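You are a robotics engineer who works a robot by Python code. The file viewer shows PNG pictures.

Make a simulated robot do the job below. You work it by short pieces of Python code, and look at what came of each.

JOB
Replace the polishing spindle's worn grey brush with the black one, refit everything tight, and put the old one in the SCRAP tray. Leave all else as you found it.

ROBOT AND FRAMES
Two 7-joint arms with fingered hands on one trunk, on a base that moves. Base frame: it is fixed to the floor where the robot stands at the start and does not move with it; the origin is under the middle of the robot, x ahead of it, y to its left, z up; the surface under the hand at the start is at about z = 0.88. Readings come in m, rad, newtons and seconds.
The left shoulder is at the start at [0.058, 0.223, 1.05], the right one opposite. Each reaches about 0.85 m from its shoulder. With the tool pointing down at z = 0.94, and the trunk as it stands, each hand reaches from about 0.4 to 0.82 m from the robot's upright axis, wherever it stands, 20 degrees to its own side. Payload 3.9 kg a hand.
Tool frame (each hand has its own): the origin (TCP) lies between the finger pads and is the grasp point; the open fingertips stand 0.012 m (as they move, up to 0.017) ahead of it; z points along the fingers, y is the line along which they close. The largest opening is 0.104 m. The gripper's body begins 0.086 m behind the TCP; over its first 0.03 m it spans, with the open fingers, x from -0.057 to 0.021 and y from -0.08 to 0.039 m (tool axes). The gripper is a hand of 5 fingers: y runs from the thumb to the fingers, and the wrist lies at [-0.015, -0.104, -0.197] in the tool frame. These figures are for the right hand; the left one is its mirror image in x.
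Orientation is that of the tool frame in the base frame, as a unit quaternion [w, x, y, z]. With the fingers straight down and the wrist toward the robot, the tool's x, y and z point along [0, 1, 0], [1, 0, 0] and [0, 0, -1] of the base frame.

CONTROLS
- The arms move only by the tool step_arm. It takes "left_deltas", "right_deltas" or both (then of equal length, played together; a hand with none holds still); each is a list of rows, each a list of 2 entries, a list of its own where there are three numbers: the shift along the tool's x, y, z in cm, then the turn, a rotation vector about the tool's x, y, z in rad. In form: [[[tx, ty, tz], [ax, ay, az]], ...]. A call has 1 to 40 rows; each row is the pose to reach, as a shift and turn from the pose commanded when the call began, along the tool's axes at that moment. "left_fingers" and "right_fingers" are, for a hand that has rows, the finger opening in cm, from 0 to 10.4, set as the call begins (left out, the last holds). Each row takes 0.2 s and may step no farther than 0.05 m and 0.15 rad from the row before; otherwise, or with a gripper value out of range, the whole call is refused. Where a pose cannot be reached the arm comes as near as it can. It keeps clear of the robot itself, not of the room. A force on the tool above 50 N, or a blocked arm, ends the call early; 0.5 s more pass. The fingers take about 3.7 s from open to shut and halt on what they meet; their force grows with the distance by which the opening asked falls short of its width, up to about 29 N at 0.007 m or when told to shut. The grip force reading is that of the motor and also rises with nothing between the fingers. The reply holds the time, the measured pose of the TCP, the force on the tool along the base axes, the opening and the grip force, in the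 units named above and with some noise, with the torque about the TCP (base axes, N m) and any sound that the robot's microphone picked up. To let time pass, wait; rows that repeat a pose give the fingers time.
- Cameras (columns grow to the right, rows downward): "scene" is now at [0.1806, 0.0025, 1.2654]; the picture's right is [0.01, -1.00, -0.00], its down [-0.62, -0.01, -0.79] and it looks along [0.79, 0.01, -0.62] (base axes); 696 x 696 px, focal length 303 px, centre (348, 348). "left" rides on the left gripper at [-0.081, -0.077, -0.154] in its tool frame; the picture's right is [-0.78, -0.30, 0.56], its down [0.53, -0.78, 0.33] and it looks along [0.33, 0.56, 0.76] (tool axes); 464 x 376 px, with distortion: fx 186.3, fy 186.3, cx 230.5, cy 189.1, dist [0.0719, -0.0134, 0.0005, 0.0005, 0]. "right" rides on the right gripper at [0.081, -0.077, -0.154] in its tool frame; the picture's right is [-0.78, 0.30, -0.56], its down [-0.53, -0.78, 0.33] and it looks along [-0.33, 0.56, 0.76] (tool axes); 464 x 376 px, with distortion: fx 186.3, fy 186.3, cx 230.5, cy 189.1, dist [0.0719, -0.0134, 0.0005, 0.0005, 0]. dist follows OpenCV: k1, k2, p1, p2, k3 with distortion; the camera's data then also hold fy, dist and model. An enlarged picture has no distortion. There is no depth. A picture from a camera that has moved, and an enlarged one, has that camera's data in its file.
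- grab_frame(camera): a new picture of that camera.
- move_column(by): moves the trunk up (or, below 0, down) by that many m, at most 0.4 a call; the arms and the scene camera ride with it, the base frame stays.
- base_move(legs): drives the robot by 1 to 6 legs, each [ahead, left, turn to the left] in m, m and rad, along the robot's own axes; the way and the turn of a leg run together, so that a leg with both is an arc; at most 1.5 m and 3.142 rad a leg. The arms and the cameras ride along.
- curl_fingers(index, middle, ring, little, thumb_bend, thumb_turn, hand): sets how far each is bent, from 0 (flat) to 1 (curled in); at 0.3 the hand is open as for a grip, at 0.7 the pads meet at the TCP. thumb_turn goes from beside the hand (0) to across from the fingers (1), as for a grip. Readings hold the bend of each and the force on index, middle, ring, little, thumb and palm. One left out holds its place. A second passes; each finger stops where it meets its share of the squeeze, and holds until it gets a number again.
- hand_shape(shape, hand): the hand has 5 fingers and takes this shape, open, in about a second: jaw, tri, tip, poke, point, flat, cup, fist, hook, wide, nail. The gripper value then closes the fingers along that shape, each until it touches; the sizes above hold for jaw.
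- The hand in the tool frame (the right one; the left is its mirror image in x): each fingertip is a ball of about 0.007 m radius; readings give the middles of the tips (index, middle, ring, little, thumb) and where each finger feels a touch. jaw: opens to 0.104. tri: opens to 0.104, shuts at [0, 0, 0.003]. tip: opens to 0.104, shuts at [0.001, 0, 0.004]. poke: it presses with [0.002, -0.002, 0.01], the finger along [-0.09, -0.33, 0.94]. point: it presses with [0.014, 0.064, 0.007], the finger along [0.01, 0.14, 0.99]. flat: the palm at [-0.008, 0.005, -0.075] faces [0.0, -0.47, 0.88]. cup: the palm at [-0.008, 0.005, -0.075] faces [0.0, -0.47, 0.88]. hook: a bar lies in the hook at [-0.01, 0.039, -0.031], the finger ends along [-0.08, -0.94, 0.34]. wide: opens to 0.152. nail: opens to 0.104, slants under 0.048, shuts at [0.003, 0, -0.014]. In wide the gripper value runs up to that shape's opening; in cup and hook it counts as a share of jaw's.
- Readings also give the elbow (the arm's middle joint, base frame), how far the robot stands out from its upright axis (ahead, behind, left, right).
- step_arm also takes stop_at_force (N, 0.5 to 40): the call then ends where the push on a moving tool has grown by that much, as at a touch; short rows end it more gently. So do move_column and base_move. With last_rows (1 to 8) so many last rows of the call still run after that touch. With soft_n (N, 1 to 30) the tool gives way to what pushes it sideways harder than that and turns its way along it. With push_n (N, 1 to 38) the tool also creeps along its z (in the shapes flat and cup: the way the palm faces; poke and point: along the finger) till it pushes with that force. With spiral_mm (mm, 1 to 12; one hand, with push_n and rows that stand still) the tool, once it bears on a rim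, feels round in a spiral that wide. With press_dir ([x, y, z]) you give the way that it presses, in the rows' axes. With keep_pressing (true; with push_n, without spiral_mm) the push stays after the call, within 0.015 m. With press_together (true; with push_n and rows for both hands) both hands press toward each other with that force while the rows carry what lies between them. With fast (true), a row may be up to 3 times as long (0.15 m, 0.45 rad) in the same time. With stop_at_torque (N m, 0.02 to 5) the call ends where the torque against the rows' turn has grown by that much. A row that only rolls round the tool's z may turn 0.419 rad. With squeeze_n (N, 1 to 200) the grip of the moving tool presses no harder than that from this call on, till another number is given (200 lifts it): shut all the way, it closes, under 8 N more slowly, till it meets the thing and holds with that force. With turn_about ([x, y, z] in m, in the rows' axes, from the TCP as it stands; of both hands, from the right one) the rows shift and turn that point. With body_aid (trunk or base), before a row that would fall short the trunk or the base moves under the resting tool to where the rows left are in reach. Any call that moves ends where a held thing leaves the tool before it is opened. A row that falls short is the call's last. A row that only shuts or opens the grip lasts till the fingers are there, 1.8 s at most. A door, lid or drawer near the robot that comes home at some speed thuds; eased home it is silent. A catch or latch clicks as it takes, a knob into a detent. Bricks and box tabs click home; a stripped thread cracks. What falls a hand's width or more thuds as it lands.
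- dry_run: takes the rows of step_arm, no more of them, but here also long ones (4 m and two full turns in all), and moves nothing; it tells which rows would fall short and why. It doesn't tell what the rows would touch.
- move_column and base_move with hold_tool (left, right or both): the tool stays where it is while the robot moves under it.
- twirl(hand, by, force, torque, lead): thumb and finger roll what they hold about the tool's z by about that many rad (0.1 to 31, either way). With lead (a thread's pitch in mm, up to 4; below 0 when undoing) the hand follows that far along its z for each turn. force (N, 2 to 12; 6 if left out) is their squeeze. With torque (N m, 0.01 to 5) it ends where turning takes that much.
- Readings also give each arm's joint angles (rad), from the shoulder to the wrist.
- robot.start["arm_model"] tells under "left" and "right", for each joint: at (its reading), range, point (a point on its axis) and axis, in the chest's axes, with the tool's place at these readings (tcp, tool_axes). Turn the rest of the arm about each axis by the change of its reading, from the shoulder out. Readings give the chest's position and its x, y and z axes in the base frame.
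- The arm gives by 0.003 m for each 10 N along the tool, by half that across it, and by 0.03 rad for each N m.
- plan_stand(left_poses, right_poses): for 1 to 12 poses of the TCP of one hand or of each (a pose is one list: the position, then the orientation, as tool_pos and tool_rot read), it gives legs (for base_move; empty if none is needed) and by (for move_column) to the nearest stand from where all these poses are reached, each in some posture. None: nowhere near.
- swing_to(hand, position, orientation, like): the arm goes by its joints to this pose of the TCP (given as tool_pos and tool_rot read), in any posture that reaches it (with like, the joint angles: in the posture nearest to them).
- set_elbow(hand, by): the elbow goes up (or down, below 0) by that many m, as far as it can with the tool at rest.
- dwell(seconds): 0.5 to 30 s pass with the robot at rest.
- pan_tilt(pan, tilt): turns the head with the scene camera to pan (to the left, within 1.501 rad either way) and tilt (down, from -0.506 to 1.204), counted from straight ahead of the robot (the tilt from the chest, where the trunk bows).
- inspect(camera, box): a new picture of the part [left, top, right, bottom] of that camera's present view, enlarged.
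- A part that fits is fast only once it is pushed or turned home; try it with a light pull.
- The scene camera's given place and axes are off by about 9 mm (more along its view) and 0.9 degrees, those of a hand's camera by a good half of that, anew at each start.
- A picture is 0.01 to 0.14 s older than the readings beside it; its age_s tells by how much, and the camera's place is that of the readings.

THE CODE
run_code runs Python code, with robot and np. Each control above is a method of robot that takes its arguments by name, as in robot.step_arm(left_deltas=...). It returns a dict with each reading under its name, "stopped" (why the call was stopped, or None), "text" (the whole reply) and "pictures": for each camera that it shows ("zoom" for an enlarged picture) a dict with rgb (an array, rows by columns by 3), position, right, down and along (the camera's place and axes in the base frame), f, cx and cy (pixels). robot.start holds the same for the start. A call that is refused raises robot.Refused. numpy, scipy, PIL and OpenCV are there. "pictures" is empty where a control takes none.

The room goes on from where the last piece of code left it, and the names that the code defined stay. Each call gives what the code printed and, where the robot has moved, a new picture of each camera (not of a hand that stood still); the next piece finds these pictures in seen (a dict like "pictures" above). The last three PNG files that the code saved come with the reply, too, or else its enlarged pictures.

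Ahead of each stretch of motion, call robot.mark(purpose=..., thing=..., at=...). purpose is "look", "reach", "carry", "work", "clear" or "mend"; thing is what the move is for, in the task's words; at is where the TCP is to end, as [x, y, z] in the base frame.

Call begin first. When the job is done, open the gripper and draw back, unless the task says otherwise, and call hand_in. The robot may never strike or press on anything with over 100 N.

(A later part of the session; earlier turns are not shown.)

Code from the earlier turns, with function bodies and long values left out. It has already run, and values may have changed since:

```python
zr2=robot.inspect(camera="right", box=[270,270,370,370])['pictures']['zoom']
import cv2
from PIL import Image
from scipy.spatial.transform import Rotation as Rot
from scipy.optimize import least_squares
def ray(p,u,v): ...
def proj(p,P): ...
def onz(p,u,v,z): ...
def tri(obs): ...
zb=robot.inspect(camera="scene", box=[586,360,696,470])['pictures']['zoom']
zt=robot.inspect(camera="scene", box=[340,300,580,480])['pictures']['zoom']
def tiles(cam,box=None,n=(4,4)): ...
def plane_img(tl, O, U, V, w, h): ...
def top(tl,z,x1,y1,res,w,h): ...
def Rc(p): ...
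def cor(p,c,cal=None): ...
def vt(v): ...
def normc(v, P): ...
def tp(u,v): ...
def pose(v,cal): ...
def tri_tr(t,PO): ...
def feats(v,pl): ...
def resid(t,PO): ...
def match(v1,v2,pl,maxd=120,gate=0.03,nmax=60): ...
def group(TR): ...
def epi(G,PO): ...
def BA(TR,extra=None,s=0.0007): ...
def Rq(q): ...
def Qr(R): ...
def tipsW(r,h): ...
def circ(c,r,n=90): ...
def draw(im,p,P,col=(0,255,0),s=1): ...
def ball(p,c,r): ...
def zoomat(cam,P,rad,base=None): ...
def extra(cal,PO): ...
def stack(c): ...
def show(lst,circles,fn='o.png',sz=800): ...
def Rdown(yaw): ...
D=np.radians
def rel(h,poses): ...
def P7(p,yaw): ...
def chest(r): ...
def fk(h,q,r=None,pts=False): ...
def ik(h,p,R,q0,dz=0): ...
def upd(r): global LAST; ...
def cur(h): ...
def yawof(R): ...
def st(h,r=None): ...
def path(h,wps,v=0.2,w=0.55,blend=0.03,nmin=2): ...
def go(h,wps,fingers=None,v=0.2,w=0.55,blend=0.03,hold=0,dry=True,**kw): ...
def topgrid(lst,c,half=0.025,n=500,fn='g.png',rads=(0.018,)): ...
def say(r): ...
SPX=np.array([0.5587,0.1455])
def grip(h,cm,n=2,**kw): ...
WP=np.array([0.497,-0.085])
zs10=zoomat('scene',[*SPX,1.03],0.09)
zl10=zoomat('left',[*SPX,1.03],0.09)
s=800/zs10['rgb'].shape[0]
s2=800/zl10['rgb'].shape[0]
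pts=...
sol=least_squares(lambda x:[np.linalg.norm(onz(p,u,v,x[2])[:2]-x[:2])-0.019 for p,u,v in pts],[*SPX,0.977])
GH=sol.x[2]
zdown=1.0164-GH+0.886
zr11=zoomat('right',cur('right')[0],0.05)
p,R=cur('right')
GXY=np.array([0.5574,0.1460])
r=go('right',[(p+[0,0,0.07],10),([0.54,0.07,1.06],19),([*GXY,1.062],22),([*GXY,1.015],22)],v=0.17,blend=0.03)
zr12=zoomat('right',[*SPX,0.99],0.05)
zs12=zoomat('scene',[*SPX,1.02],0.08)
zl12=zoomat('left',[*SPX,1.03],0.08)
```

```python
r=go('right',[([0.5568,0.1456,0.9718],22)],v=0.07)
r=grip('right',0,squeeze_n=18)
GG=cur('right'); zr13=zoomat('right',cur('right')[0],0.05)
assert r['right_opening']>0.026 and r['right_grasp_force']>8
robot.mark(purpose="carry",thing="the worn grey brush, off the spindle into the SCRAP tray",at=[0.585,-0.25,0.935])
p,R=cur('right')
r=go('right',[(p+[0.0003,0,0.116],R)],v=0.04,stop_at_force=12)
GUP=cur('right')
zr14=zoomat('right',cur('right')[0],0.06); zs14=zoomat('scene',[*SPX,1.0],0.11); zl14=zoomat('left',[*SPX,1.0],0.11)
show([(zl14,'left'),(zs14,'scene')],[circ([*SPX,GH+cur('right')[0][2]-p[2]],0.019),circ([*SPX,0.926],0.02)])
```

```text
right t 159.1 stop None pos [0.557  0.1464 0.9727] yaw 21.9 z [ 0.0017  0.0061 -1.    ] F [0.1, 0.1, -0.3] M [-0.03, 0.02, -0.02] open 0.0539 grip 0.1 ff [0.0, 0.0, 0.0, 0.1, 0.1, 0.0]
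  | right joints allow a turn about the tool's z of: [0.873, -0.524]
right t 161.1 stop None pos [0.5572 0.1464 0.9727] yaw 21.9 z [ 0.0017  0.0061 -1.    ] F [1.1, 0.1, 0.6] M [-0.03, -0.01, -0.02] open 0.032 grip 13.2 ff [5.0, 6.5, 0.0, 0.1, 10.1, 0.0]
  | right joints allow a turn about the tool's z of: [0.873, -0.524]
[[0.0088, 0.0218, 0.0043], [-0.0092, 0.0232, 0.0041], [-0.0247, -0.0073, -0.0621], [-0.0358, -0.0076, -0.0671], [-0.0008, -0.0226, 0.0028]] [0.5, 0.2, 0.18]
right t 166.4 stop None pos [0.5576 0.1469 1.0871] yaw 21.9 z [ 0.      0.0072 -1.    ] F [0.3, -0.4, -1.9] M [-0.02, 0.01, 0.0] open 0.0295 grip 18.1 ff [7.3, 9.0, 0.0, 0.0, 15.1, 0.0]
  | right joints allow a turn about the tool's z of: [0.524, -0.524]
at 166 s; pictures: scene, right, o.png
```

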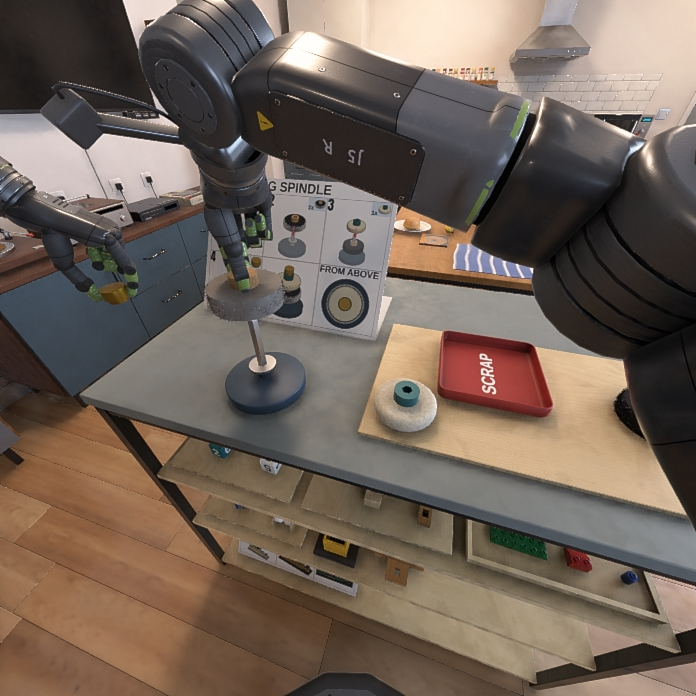

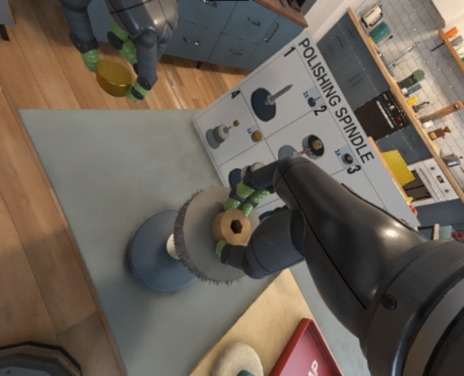

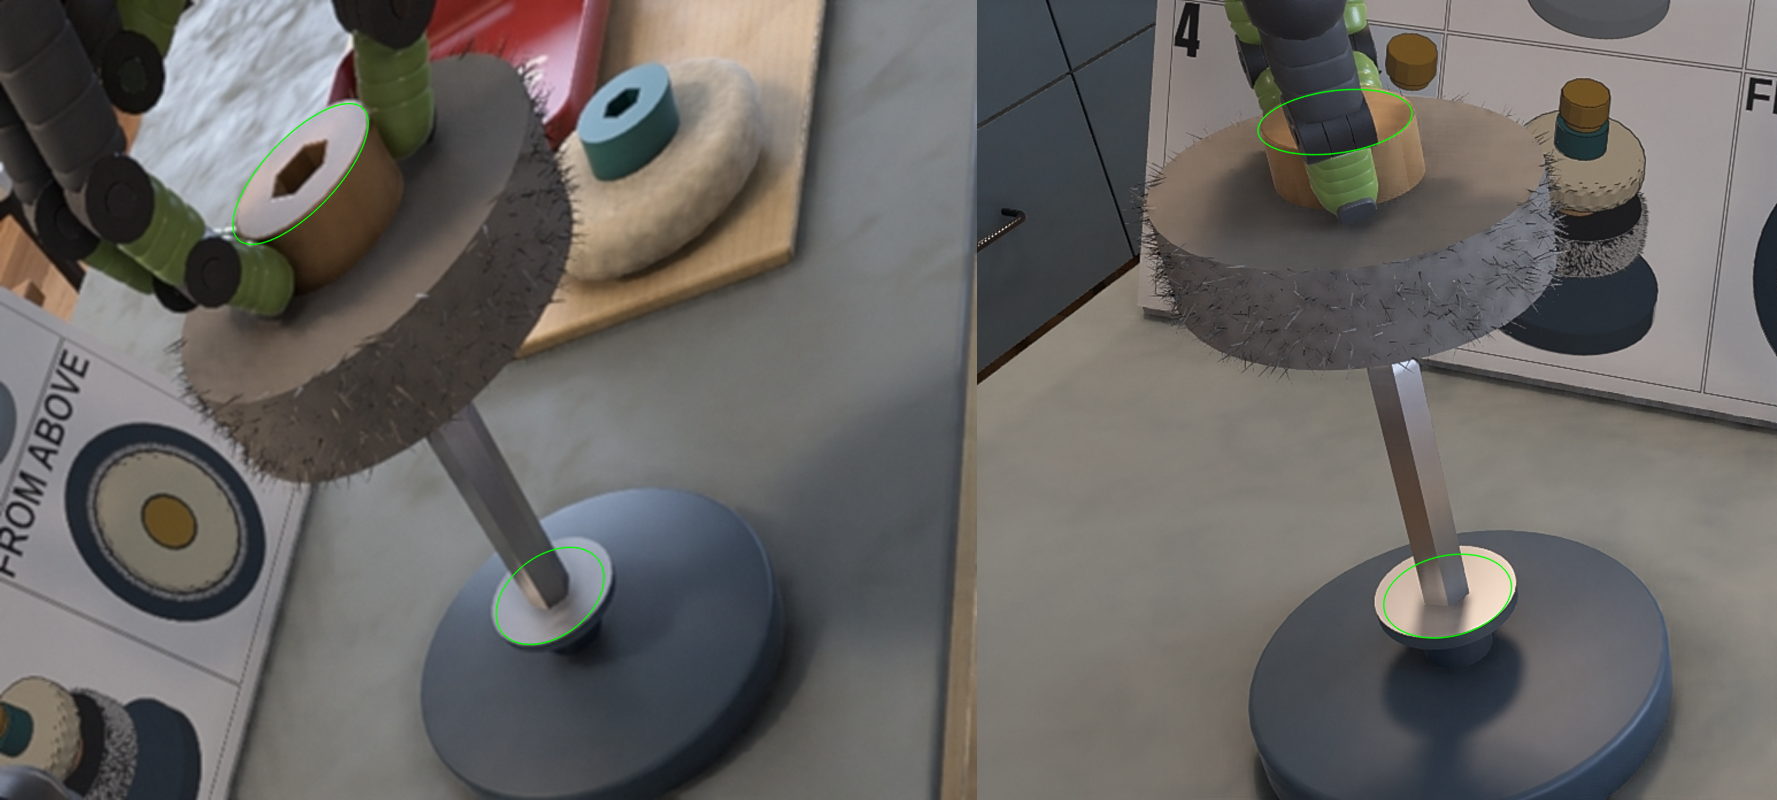

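```python
ztc=cor(zt,'scene'); TC=np.mean([onz(ztc,u,v,0.908) for u,v in ((285,333),(622,398),(566,205),(298,170))],0)[:2]; print(TC)
r=go('right',[([0.565,0.03,1.088],15),([*TC,1.03],-10),([*TC,0.942],-10)],v=0.18,blend=0.06)
r=go('right',[([*TC,0.925],-10)],v=0.015,stop_at_force=2.5)
zb2=robot.inspect(camera="scene", box=[596,360,696,460])['pictures']['zoom']
```

```text
[ 0.5837 -0.2488]
right t 170.1 stop None pos [ 0.5829 -0.2494  0.9442] yaw -9.8 z [-0.0059 -0.0023 -1.    ] F [0.4, 0.5, -1.8] M [0.01, -0.03, -0.01] open 0.0297 grip 18.0 ff [7.8, 9.4, 0.0, 0.0, 16.1, 0.0]
  | right joints allow a turn about the tool's z of: [2.269, -0.698]
right t 172.2 stop stopped in row 8 (right hand): the force on the tool changed by as much as was asked; the commanded pose now lies on the row's line, as far along as the tool got pos [ 0.5844 -0.2495  0.9354] yaw -10.0 z [ 0.0041 -0.0018 -1.    ] F [0.8, 0.5, -0.5] M [0.0, 0.03, -0.02] open 0.0292 grip 18.2 ff [8.0, 9.7, 0.1, 0.0, 16.5, 0.0]
  | right joints allow a turn about the tool's z of: [2.269, -0.698]
  | stopped in row 8 (right hand): the force on the tool changed by as much as was asked; the commanded pose now lies on the row's line, as far along as the tool got
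at 172 s; pictures: scene, right, 260_zoom.png
```

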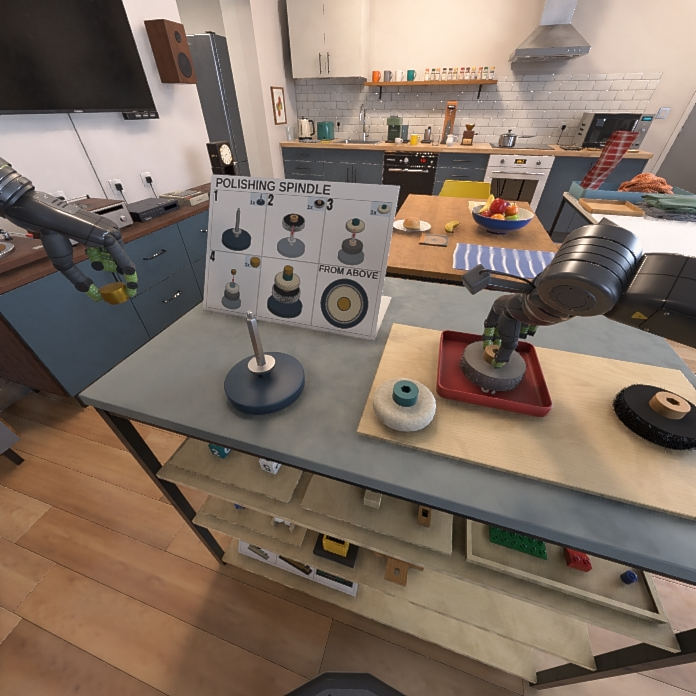

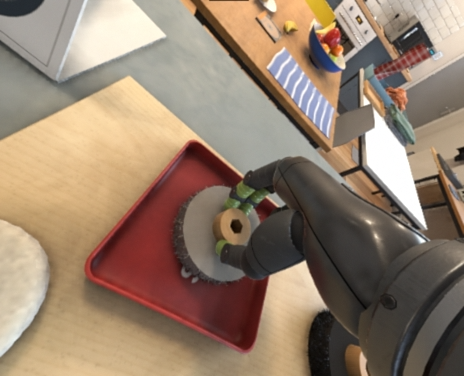

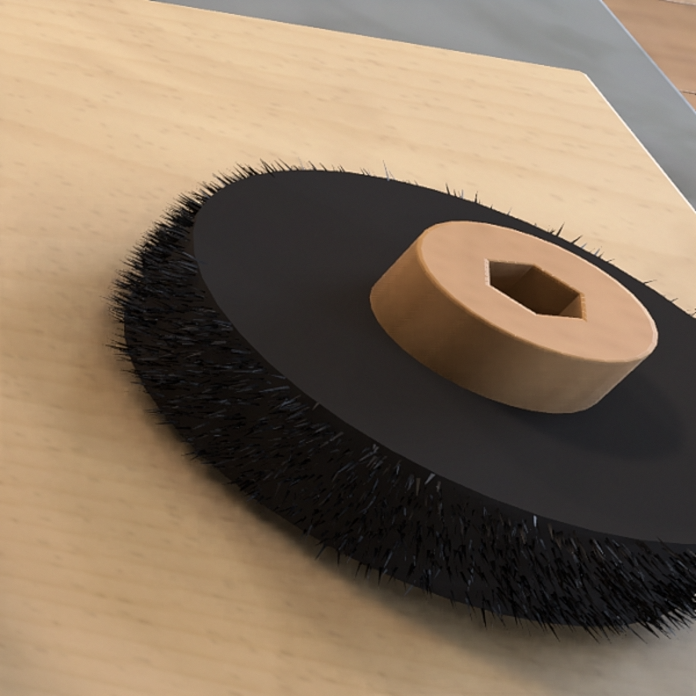

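```python
BH=tri([(cor(zb,'scene'),563,250),(cor(zr2,'right'),278,207)])[0]; print(BH, onz(cor(zb2,'scene'),535,289,0.934))
zs_sh=zoomat('scene',[*SPX,1.02],0.025); zl_sh=zoomat('left',[*SPX,1.02],0.025)
robot.mark(purpose="clear",thing="the worn grey brush in the SCRAP tray",at=[0.584,-0.25,0.975])
r=grip('right',5.4,n=1)
robot.mark(purpose="reach",thing="the black brush's hub",at=[float(BH[0]),float(BH[1]),0.931])
p,R=cur('right')
r=go('right',[(p+[0,0,0.05],-10),([BH[0],BH[1],0.985],-35),([BH[0],BH[1],0.96],-35)],v=0.17,blend=0.025)
zr15=zoomat('right',BH,0.03); zs15=robot.inspect(camera="scene", box=[596,360,696,460])['pictures']['zoom']
topgrid([(zb2,'scene'),(zr2,'right'),(zr15,'right')],BH,rads=(0.019,))
show([(zl_sh,'left'),(zs_sh,'scene')],[circ([*SPX,1.029],0.003)])
```

```text
[ 0.476  -0.4648  0.9335] [ 0.4754 -0.4639  0.934 ]
right t 173.9 stop None pos [ 0.5844 -0.25    0.9353] yaw -10.0 z [ 0.0041 -0.0018 -1.    ] F [-0.3, 1.3, -0.5] M [0.01, 0.0, 0.01] open 0.0533 grip 0.0 ff [0.0, 0.1, 0.0, 0.0, 0.0, 0.0]
  | right joints allow a turn about the tool's z of: [2.269, -0.698]
[[0.0093, 0.033, 0.0038], [-0.0085, 0.0338, 0.0042], [-0.0246, -0.0067, -0.0566], [-0.0368, -0.0072, -0.0623], [-0.0007, -0.0347, 0.003]] [-0.11, 0.06, -0.46]
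right t 177.6 stop None pos [ 0.4738 -0.4646  0.9595] yaw -35.2 z [-0.0026 -0.0036 -1.    ] F [-0.1, -0.4, 0.7] M [-0.03, -0.02, 0.01] open 0.0533 grip 0.0 ff [0.1, 0.1, 0.0, 0.0, 0.0, 0.1]
  | right joints allow a turn about the tool's z of: [2.094, -0.698]
at 178 s; pictures: scene, right, g.png, o.png
```

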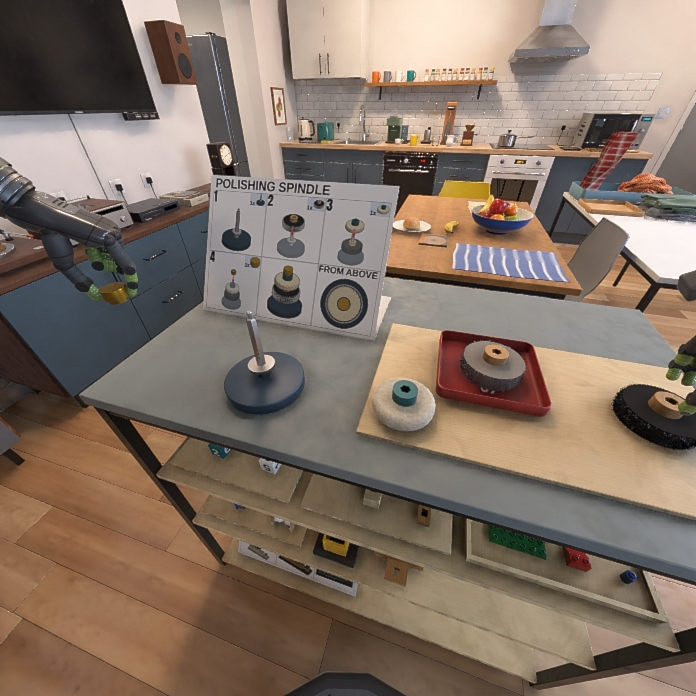

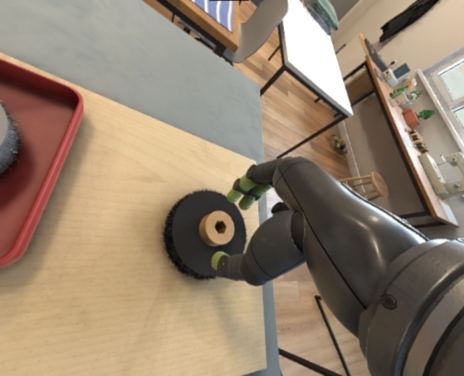

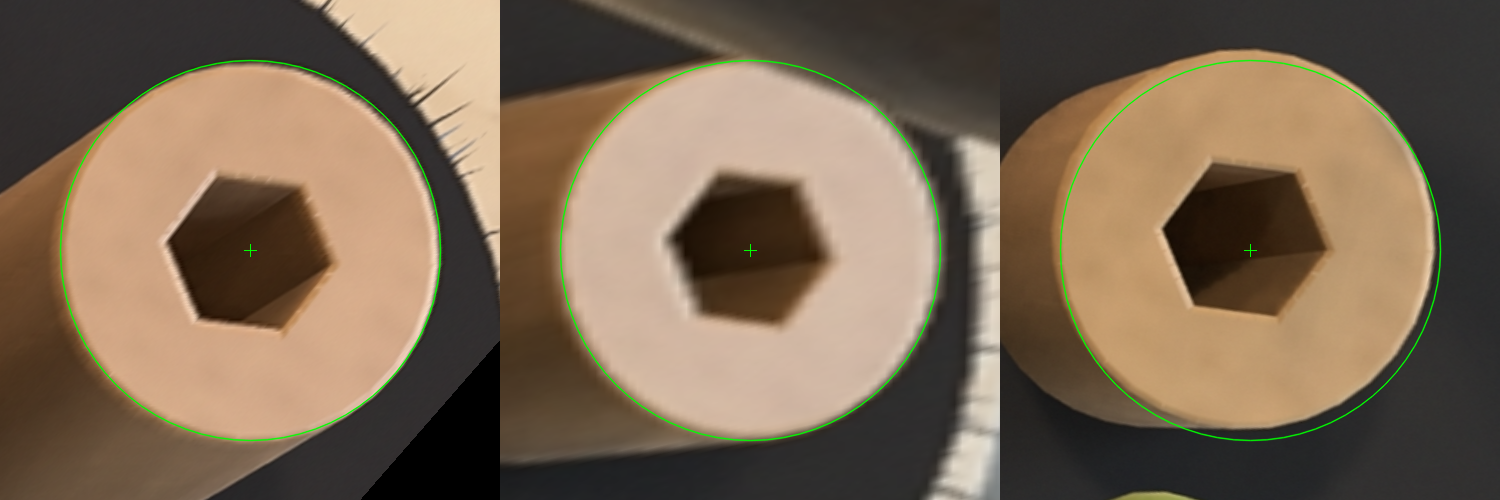

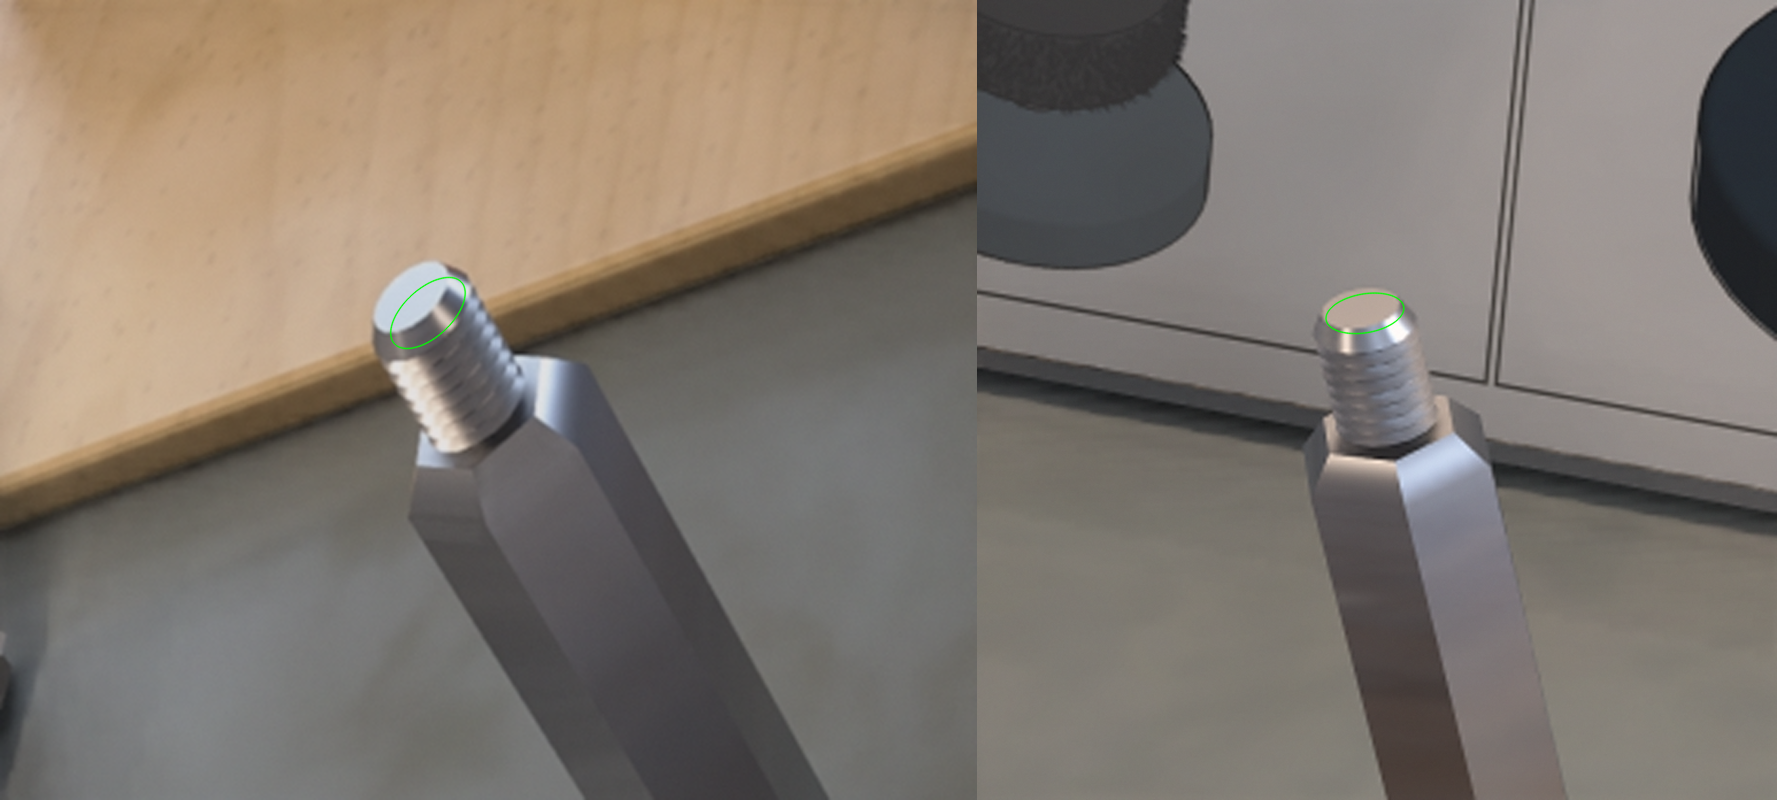

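```python
r=go('right',[([0.4776,-0.4633,0.9315],-35)],v=0.07)
r=grip('right',0,n=3,squeeze_n=20)
GB=cur('right'); zr16=zoomat('right',cur('right')[0],0.05)
assert r['right_opening']>0.026 and r['right_grasp_force']>8
robot.mark(purpose="carry",thing="the black brush, onto the spindle",at=[0.5572,0.1464,0.973])
p,R=cur('right')
r=go('right',[(p+[0,0,0.09],R),([0.52,-0.15,1.085],-5),([0.5574,0.1465,1.088],21.5)],v=0.18,blend=0.06)
zr17=zoomat('right',cur('right')[0],0.06); zs17=zoomat('scene',[*SPX,1.04],0.075); zl17=zoomat('left',[*SPX,1.04],0.075)
Image.fromarray(np.hstack([cv2.resize(z['rgb'],None,fx=2,fy=2,interpolation=cv2.INTER_CUBIC) for z in (zr14,zr17)])).save('cmp.png')
zt_=cur('right')[0][2]+0.0025
topgrid([(zs17,'scene'),(zl17,'left'),(zr17,'right')],[*SPX,zt_],rads=(0.019,))
show([(zl17,'left'),(zs17,'scene')],[circ([*SPX,zt_],0.019),circ([*SPX,zt_-0.016],0.05),circ([*SPX,zt_-0.047],0.05),np.array([[*SPX,0.93],[*SPX,1.1]])])
```

```text
right t 178.8 stop None pos [ 0.4788 -0.4628  0.9301] yaw -34.8 z [-0.0037  0.0071 -1.    ] F [1.2, 0.5, 0.0] M [-0.04, -0.03, 0.0] open 0.0533 grip 0.1 ff [0.1, 0.4, 0.0, 0.0, 0.0, 0.0]
  | right joints allow a turn about the tool's z of: [2.443, -0.698]
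right t 181.0 stop None pos [ 0.4787 -0.4628  0.9304] yaw -34.8 z [-0.0037  0.0071 -1.    ] F [-0.4, 0.6, 0.0] M [-0.01, -0.01, 0.02] open 0.0296 grip 14.1 ff [5.1, 7.5, 0.1, 0.1, 12.2, 0.1]
  | right joints allow a turn about the tool's z of: [2.443, -0.698]
[[0.0083, 0.0205, 0.004], [-0.0084, 0.0229, 0.0047], [-0.0251, -0.0074, -0.0636], [-0.0364, -0.0067, -0.0681], [0.0, -0.0228, 0.0028]] [0.12, 0.27, 0.24]
right t 186.5 stop None pos [0.5576 0.1485 1.0861] yaw 21.6 z [ 0.0055 -0.0062 -1.    ] F [-0.4, 0.6, 0.2] M [0.04, 0.01, -0.02] open 0.0278 grip 20.0 ff [7.8, 11.6, 0.0, 0.1, 17.8, 0.0]
  | right joints allow a turn about the tool's z of: [0.524, -0.524]
at 186 s; pictures: scene, right, cmp.png, g.png, o.png
```

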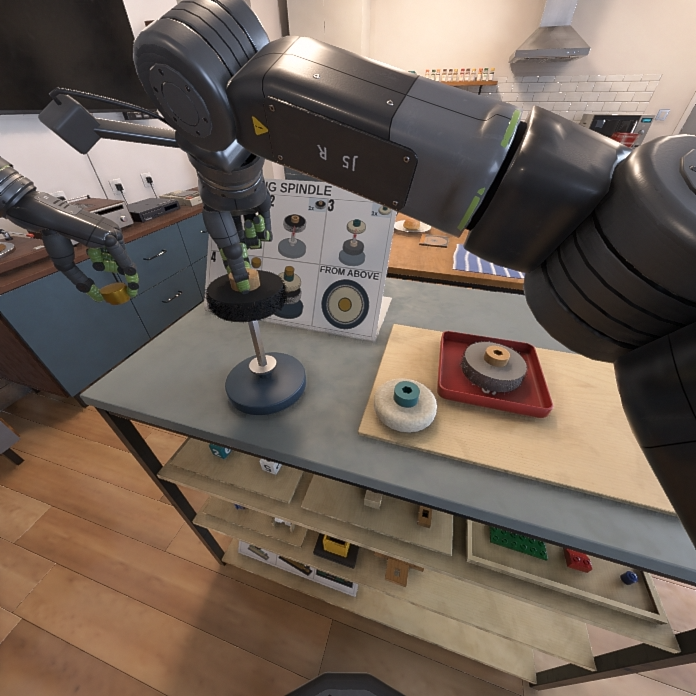

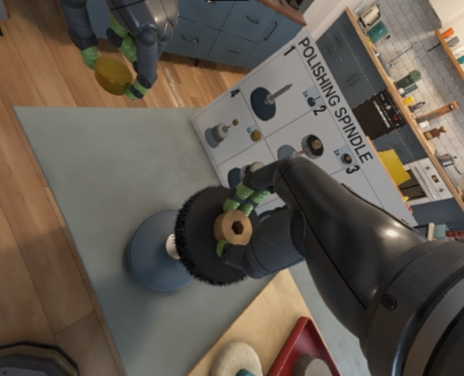

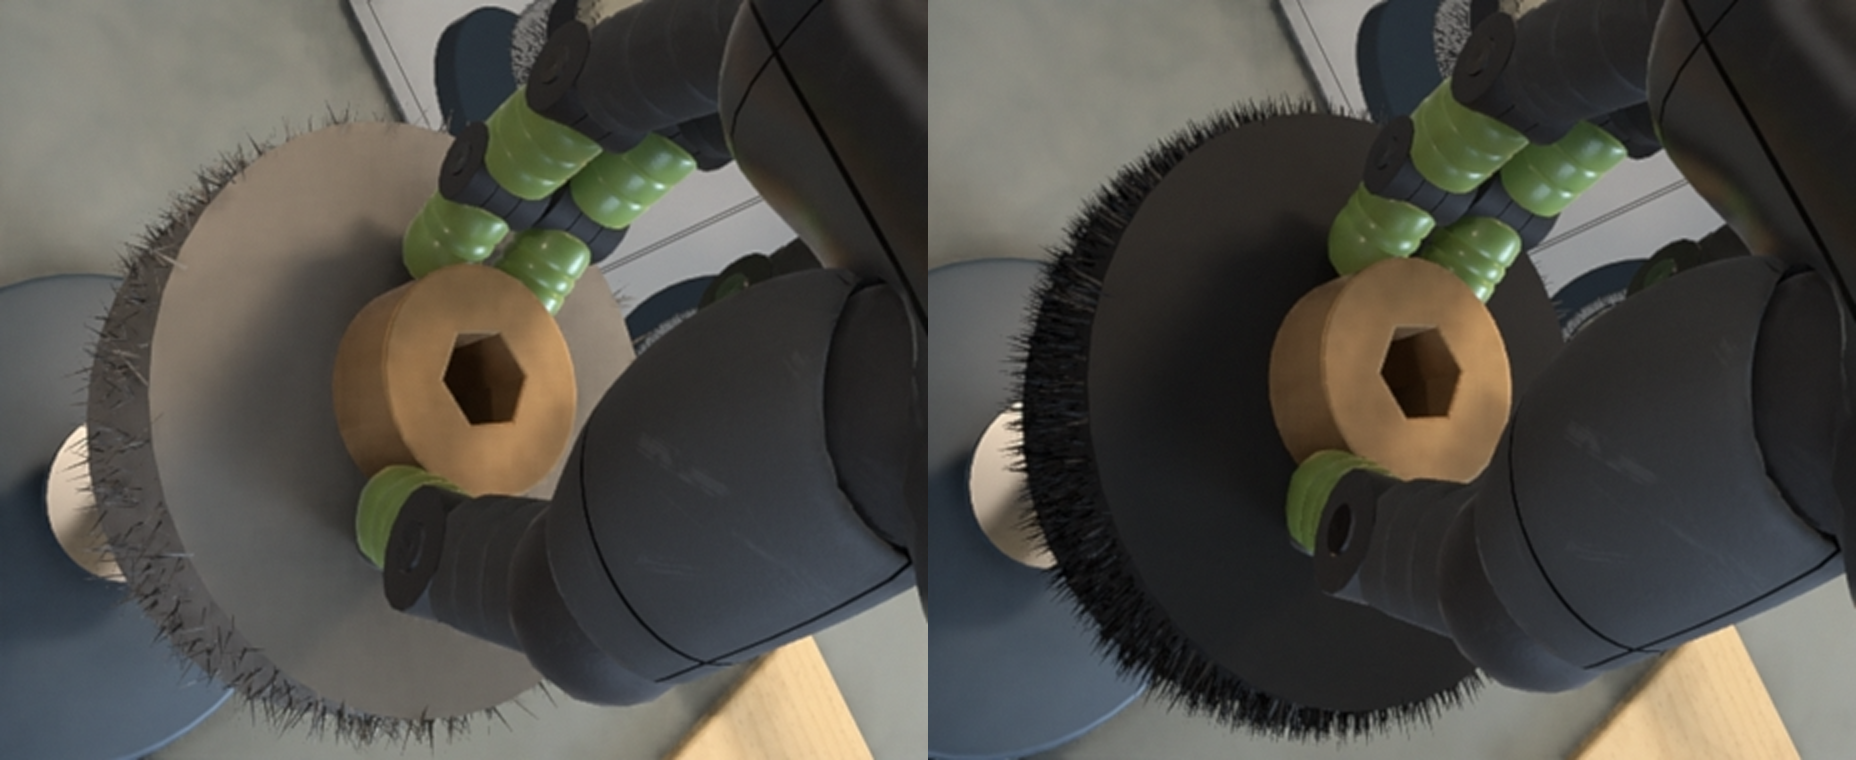

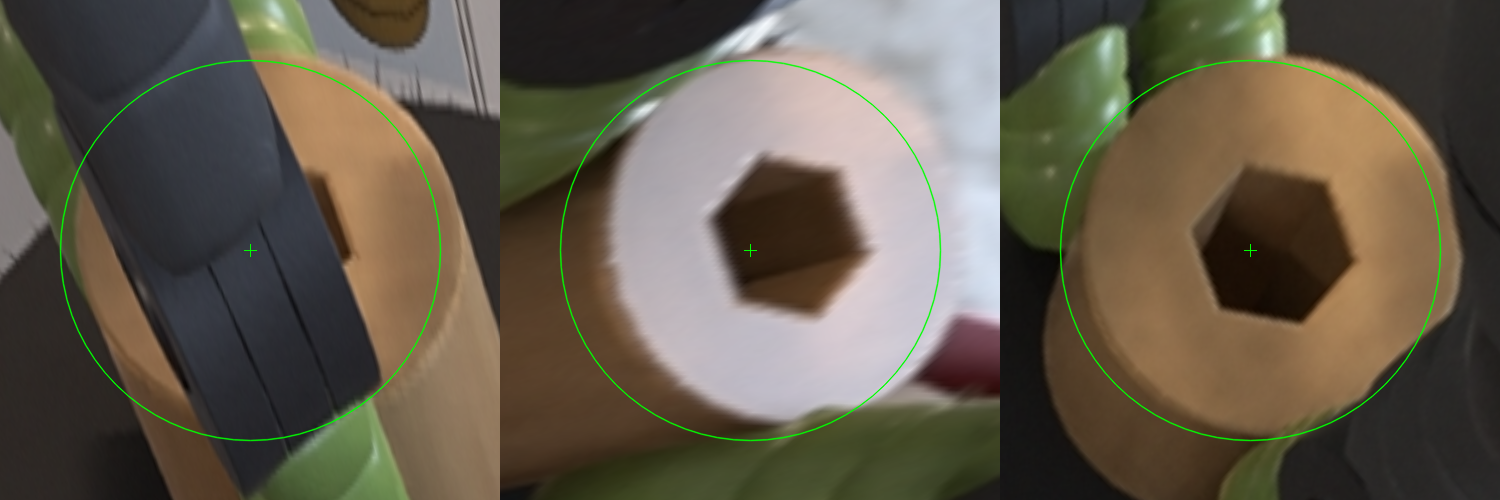

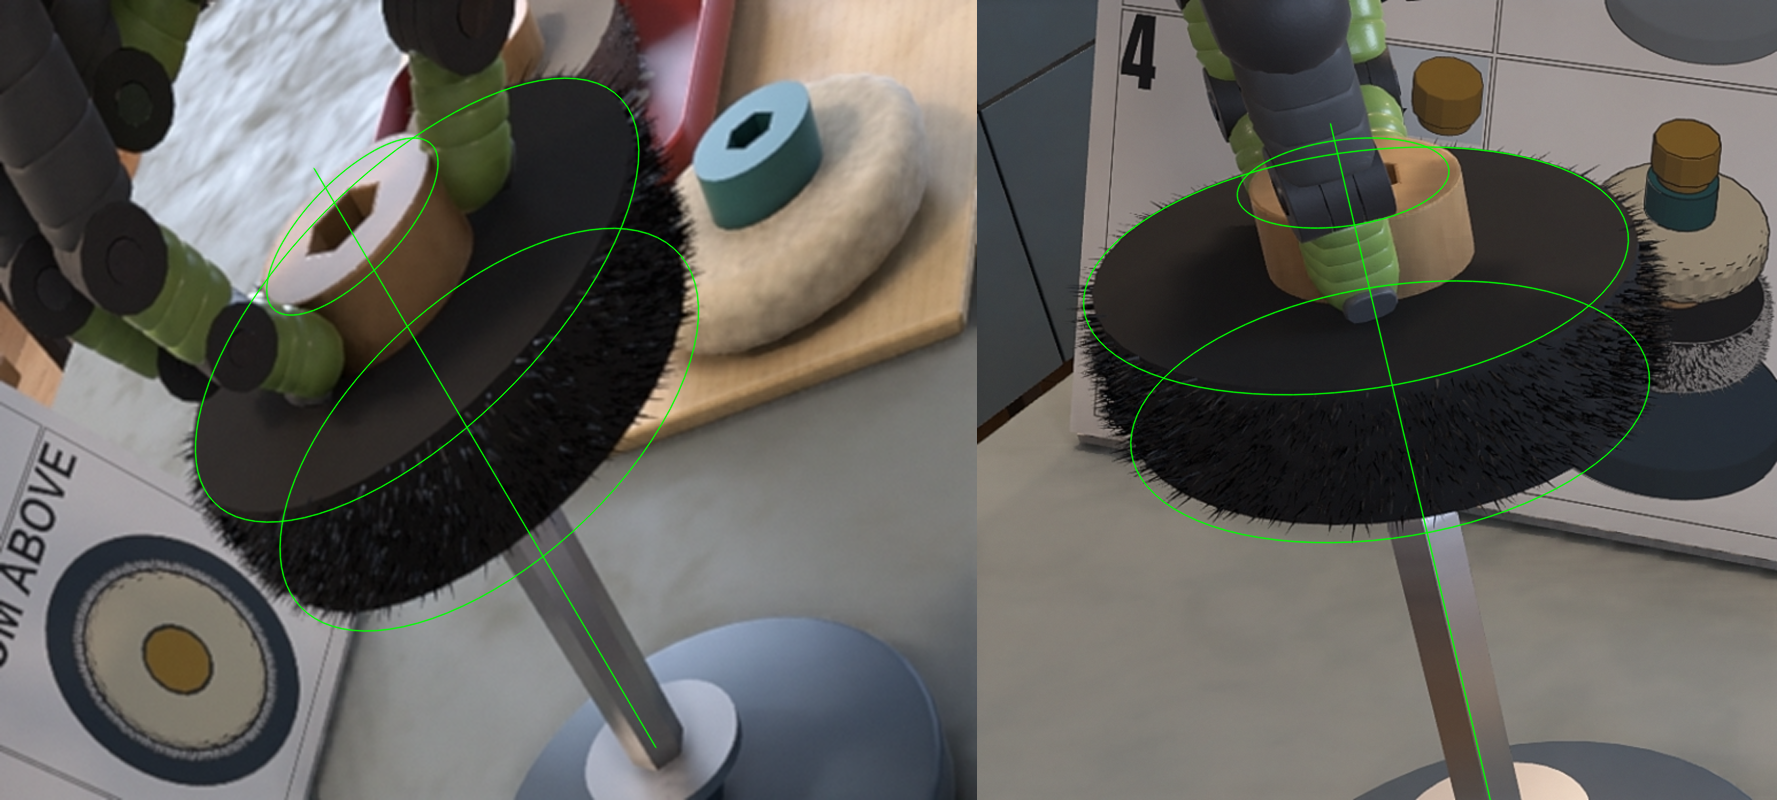

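```python
from scipy.ndimage import map_coordinates, gaussian_filter
def mpts(x,dz,r,t):
    R=Rot.from_rotvec([x[3],x[4],0]).as_matrix()
    return x[:3]+np.stack([r*np.cos(t),r*np.sin(t),0*t+dz],1)@R.T
def fitpose(views,circles,x0,rng=(0.004,0.002,0.001,0.0008),fn='fit.png',free=False,offs=True,sig_off=0.0006):
    """circles: (dz,r,mode) mode 0 all, 1 near side only. returns x,y,z,rx,ry"""
    V=[(cor(z,c),gaussian_filter(np.log(z['rgb'].astype(float)+12),(1.0,1.0,0))) for z,c in views]
    nc=len(circles); nv=len(V)
    x=np.r_[x0,np.zeros(2*nc),np.zeros(2*nv)]; t=np.linspace(0,2*np.pi,120,endpoint=False)
    def pr(x,iv,ic,t):
        p=V[iv][0]; P=mpts(x,circles[ic][0]+x[5+2*ic],circles[ic][1]+x[6+2*ic],t)
        o=x[5+2*nc+2*iv:7+2*nc+2*iv]
        return proj(p,P+o[0]*p['right']+o[1]*p['down'])
    for rg in rng:
        ob=[]
        for iv,(p,im) in enumerate(V):
            sc=p['f']/((x[:3]-p['position'])@p['along']); H,W=im.shape[:2]
            for ic,(dz,r,mode) in enumerate(circles):
                tt=t
                if mode==1:
                    d=p['position']-x[:3]; tt=t[np.cos(t-np.arctan2(d[1],d[0]))>0.15]
                q=pr(x,iv,ic,tt); tg=pr(x,iv,ic,tt+0.01)-q; n=np.stack([tg[:,1],-tg[:,0]],1); n/=np.linalg.norm(n,axis=1)[:,None]
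                s=np.arange(-rg*sc-1,rg*sc+1.01,0.25); S=q[:,None]+s[None,:,None]*n[:,None]
                pf=np.stack([map_coordinates(im[...,k],[S[...,1]-0.5,S[...,0]-0.5],order=1,mode='nearest') for k in range(3)],-1)
                g=gaussian_filter(np.linalg.norm(np.gradient(pf,axis=1),axis=2)*4,(0,2)); k=g.argmax(1); gm=g.max(1)
                e=S[np.arange(len(tt)),k]; ok=(gm>0.05)&(k>2)&(k<len(s)-3)&(e[:,0]>2)&(e[:,0]<W-2)&(e[:,1]>2)&(e[:,1]<H-2)
                ob.append((iv,ic,tt[ok],e[ok],n[ok],sc))
        sg=np.full(2*nc,0.002 if free else 1e-5); sg[0]=1e-6
        def f(x,w=1): return np.r_[np.concatenate([((pr(x,iv,ic,tt)-e)*n).sum(1)/sc/0.0003 for iv,ic,tt,e,n,sc in ob if len(tt)])*w,x[5:5+2*nc]/sg,x[5+2*nc:]/(sig_off if offs else 1e-6)]
        m=sum(len(o[2]) for o in ob)
        for c in (rg/0.0006,rg/0.0015,0.7):
            w=1/np.sqrt(1+(f(x)[:m]/c)**2); x=least_squares(f,x,args=(w,),x_scale=np.r_[[1e-3]*3,0.02,0.02,[1e-3]*(2*nc+2*nv)]).x
    e=f(x)[:m]
    print('pos',x[:3],'tilt deg',np.degrees(x[3:5]),'dims',x[5:5+2*nc],'offs',x[5+2*nc:],'inl',(abs(e)<1).sum(),'/',m)
    ims=[]
    for iv,(p,_) in enumerate(V):
        s=600/p['rgb'].shape[0]; im=cv2.resize(p['rgb'],None,fx=s,fy=s,interpolation=cv2.INTER_CUBIC)
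        for ic in range(nc): cv2.polylines(im,[np.round((pr(x,iv,ic,t)*s-0.5)*16).astype(np.int32)],True,(0,255,0),1,cv2.LINE_AA,4)
        for o in ob:
            if o[0]==iv:
                for e in o[3]: cv2.circle(im,(int(e[0]*s),int(e[1]*s)),1,(255,0,0),-1)
        ims.append(im)
    if fn: Image.fromarray(np.hstack(ims)).save(fn)
    return x[:5]
BR=[(0,0.0188,0),(-0.016,0.05,0),(-0.016,0.019,1)]
xg=fitpose([(zs14,'scene'),(zl14,'left'),(zr14,'right')],BR,[*SPX,1.0893,0,0],free=True,fn='fit0.png')
xb=fitpose([(zs17,'scene'),(zl17,'left'),(zr17,'right')],BR,[SPX[0]+0.0004,SPX[1]-0.002,1.089,0,0],free=True)
def axis_at(x,z):
    a=Rot.from_rotvec([x[3],x[4],0]).as_matrix()[:,2]; return x[:3]+a*(z-x[2])/a[2]
print(axis_at(xg,1.042),axis_at(xb,1.042))
for x,(p,R) in ((xg,GUP),(xb,cur('right'))):
    print('in tool',R.T@(x[:3]-p),R.T@Rot.from_rotvec([x[3],x[4],0]).as_matrix()[:,2])
```

```text
pos [0.5573 0.1438 1.0902] tilt deg [0.9339 0.5632] dims [ 0.      0.0001 -0.0001 -0.0001  0.      0.    ] offs [-0.0005 -0.0005 -0.0003  0.0018  0.0003  0.001 ] inl 507 / 651
pos [0.5588 0.1432 1.0895] tilt deg [1.395 0.453] dims [ 0.      0.0002 -0.0002 -0.0001 -0.      0.0001] offs [ 0.0001  0.0002 -0.0007  0.0009 -0.0003 -0.0001] inl 530 / 660
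[0.5568 0.1446 1.042 ] [0.5584 0.1443 1.042 ]
in tool [-0.0027 -0.0014 -0.0032] [-0.0121  0.0058 -0.9999]
in tool [-0.0054 -0.0009 -0.0034] [-0.0333  0.0012 -0.9994]
at 186 s; pictures: none, as the robot has not moved
```

View /workdir/runs/start0/fit.png

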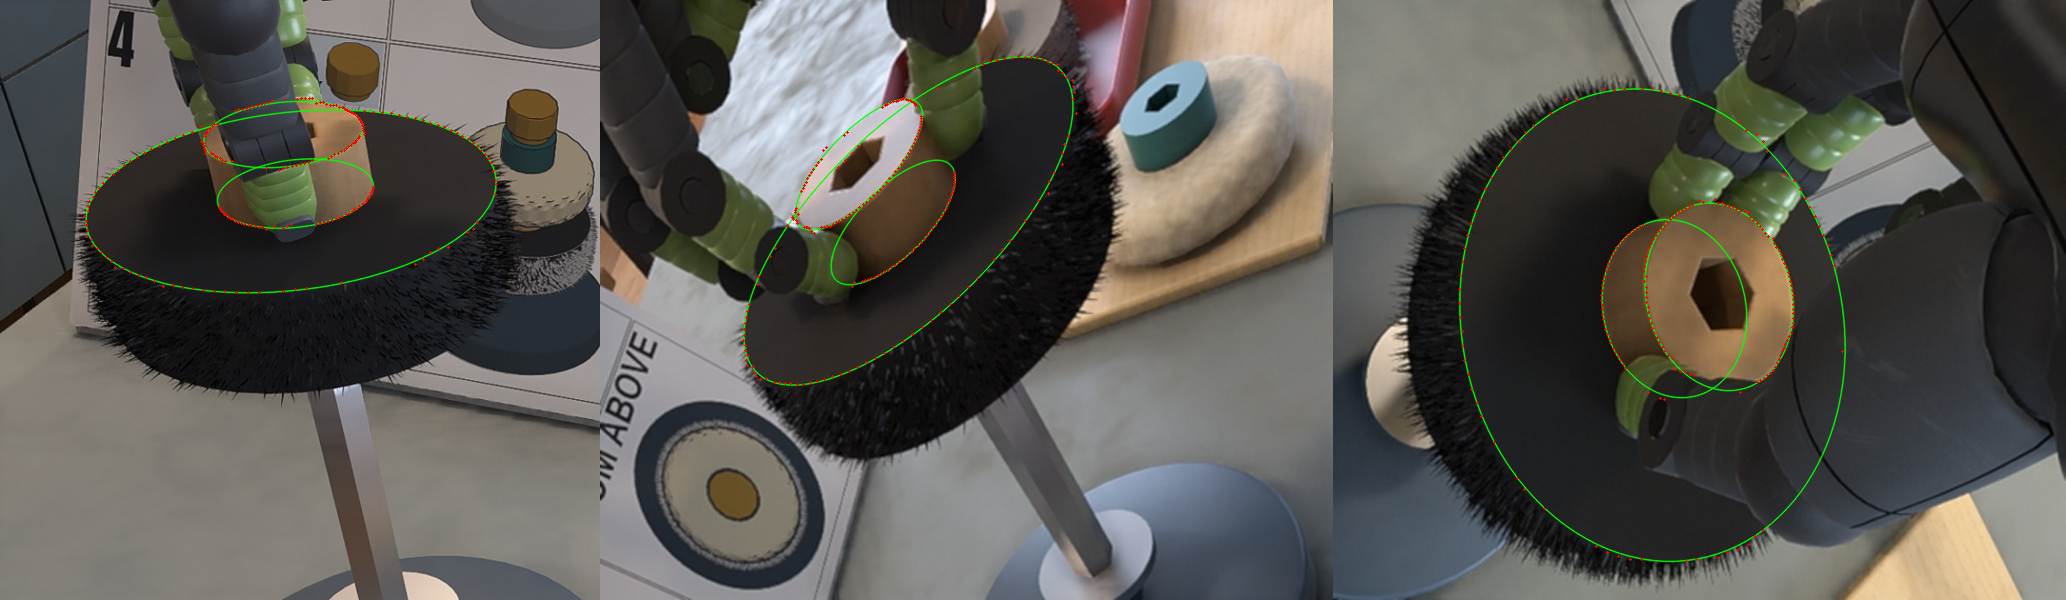

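```python
def aligned(h,x,zb,target_xy,dyaw=0):
    p,R=cur(h); b=axis_at(x,zb); dR=Rot.from_euler('z',D(dyaw)).as_matrix()@Rot.from_rotvec([-x[3],-x[4],0]).as_matrix()
    return np.r_[target_xy,zb]+dR@(p-b), dR@R
pa,Ra=aligned('right',xb,1.042,[0.5575,0.1446]); print(pa)
r=go('right',[(pa+[0,0,-0.008],Ra),(pa+[0,0,-0.119],Ra)],v=0.025,blend=0.004,stop_at_force=6)
zr18=zoomat('right',cur('right')[0],0.06); zs18=zoomat('scene',cur('right')[0]-[0,0,0.025],0.075); zl18=zoomat('left',cur('right')[0]-[0,0,0.025],0.075)
xb2=fitpose([(zs18,'scene'),(zl18,'left'),(zr18,'right')],BR,[0.558,0.145,cur('right')[0][2]+0.0034,0,0])
```

```text
[0.5564 0.1498 1.086 ]
right t 192.4 stop stopped in row 27 (right hand): the force on the tool changed by as much as was asked; the commanded pose now lies on the row's line, as far along as the tool got pos [0.5568 0.1483 0.9726] yaw 21.5 z [ 0.012  -0.0251 -0.9996] F [0.2, -0.2, 0.4] M [0.04, -0.01, -0.05] open 0.0277 grip 20.5 ff [7.6, 12.8, 0.1, 0.0, 17.3, 0.0]
  | right joints allow a turn about the tool's z of: [0.873, -0.524]
  | stopped in row 27 (right hand): the force on the tool changed by as much as was asked; the commanded pose now lies on the row's line, as far along as the tool got
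pos [0.5567 0.1453 0.9756] tilt deg [0.1372 0.4667] dims [ 0.  0. -0. -0. -0.  0.] offs [ 0.0004 -0.     -0.0013  0.0005 -0.0011  0.0005] inl 500 / 638
at 192 s; pictures: scene, right
```

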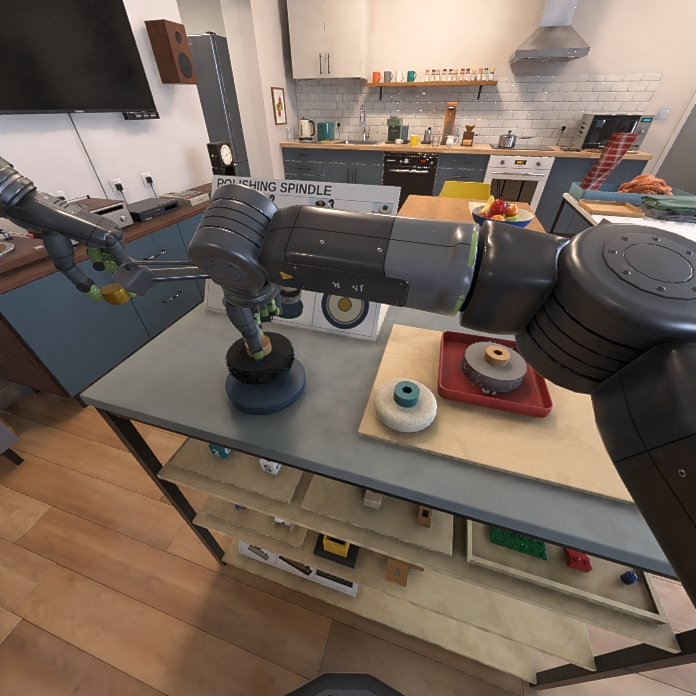

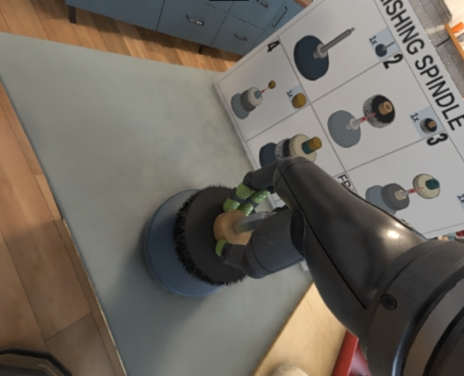

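```python
robot.mark(purpose="clear",thing="the black brush on the spindle",at=[0.557,0.147,1.055])
r=grip('right',5.4,n=1)
robot.mark(purpose="reach",thing="the white wheel's teal hub",at=[0.498,-0.085,0.929])
p,R=cur('right')
r=go('right',[([0.557,0.147,1.068],21),([0.535,0.05,1.06],17),([0.498,-0.0852,1.0],10),([0.498,-0.0852,0.955],10)],v=0.17,blend=0.022)
zr19=zoomat('right',[0.499,-0.087,0.932],0.05); zs19=zoomat('scene',[0.499,-0.087,0.932],0.05)
topgrid([(zr11,'right'),(zr19,'right'),(zs19,'scene')],[0.498,-0.087,0.932],rads=(0.019,))
zs20=zoomat('scene',[*SPX,0.965],0.09); zl20=zoomat('left',[*SPX,0.965],0.09)
show([(zl20,'left'),(zs20,'scene')],[circ([0.558,0.1453,0.975],0.019)])
```

```text
right t 194.2 stop None pos [0.5565 0.1493 0.9723] yaw 21.5 z [ 0.0136 -0.0262 -0.9996] F [0.8, 0.5, -1.0] M [-0.01, 0.03, 0.03] open 0.0534 grip 0.0 ff [0.0, 0.0, 0.0, 0.0, 0.1, 0.0]
  | right joints allow a turn about the tool's z of: [0.873, -0.524]
[[0.0097, 0.0339, 0.004], [-0.0092, 0.0343, 0.0039], [-0.025, -0.0064, -0.0559], [-0.0365, -0.0071, -0.0634], [-0.0005, -0.0352, 0.0026]] [0.26, -0.04, 0.38]
right t 197.4 stop None pos [ 0.4964 -0.0855  0.9554] yaw 10.1 z [ 0.0028  0.0002 -1.    ] F [-0.4, -0.1, 0.3] M [0.02, -0.01, 0.01] open 0.0534 grip 0.2 ff [0.0, 0.0, 0.0, 0.0, 0.0, 0.1]
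  | right joints allow a turn about the tool's z of: [5.411, -0.698]
at 197 s; pictures: scene, right, g.png, o.png
```

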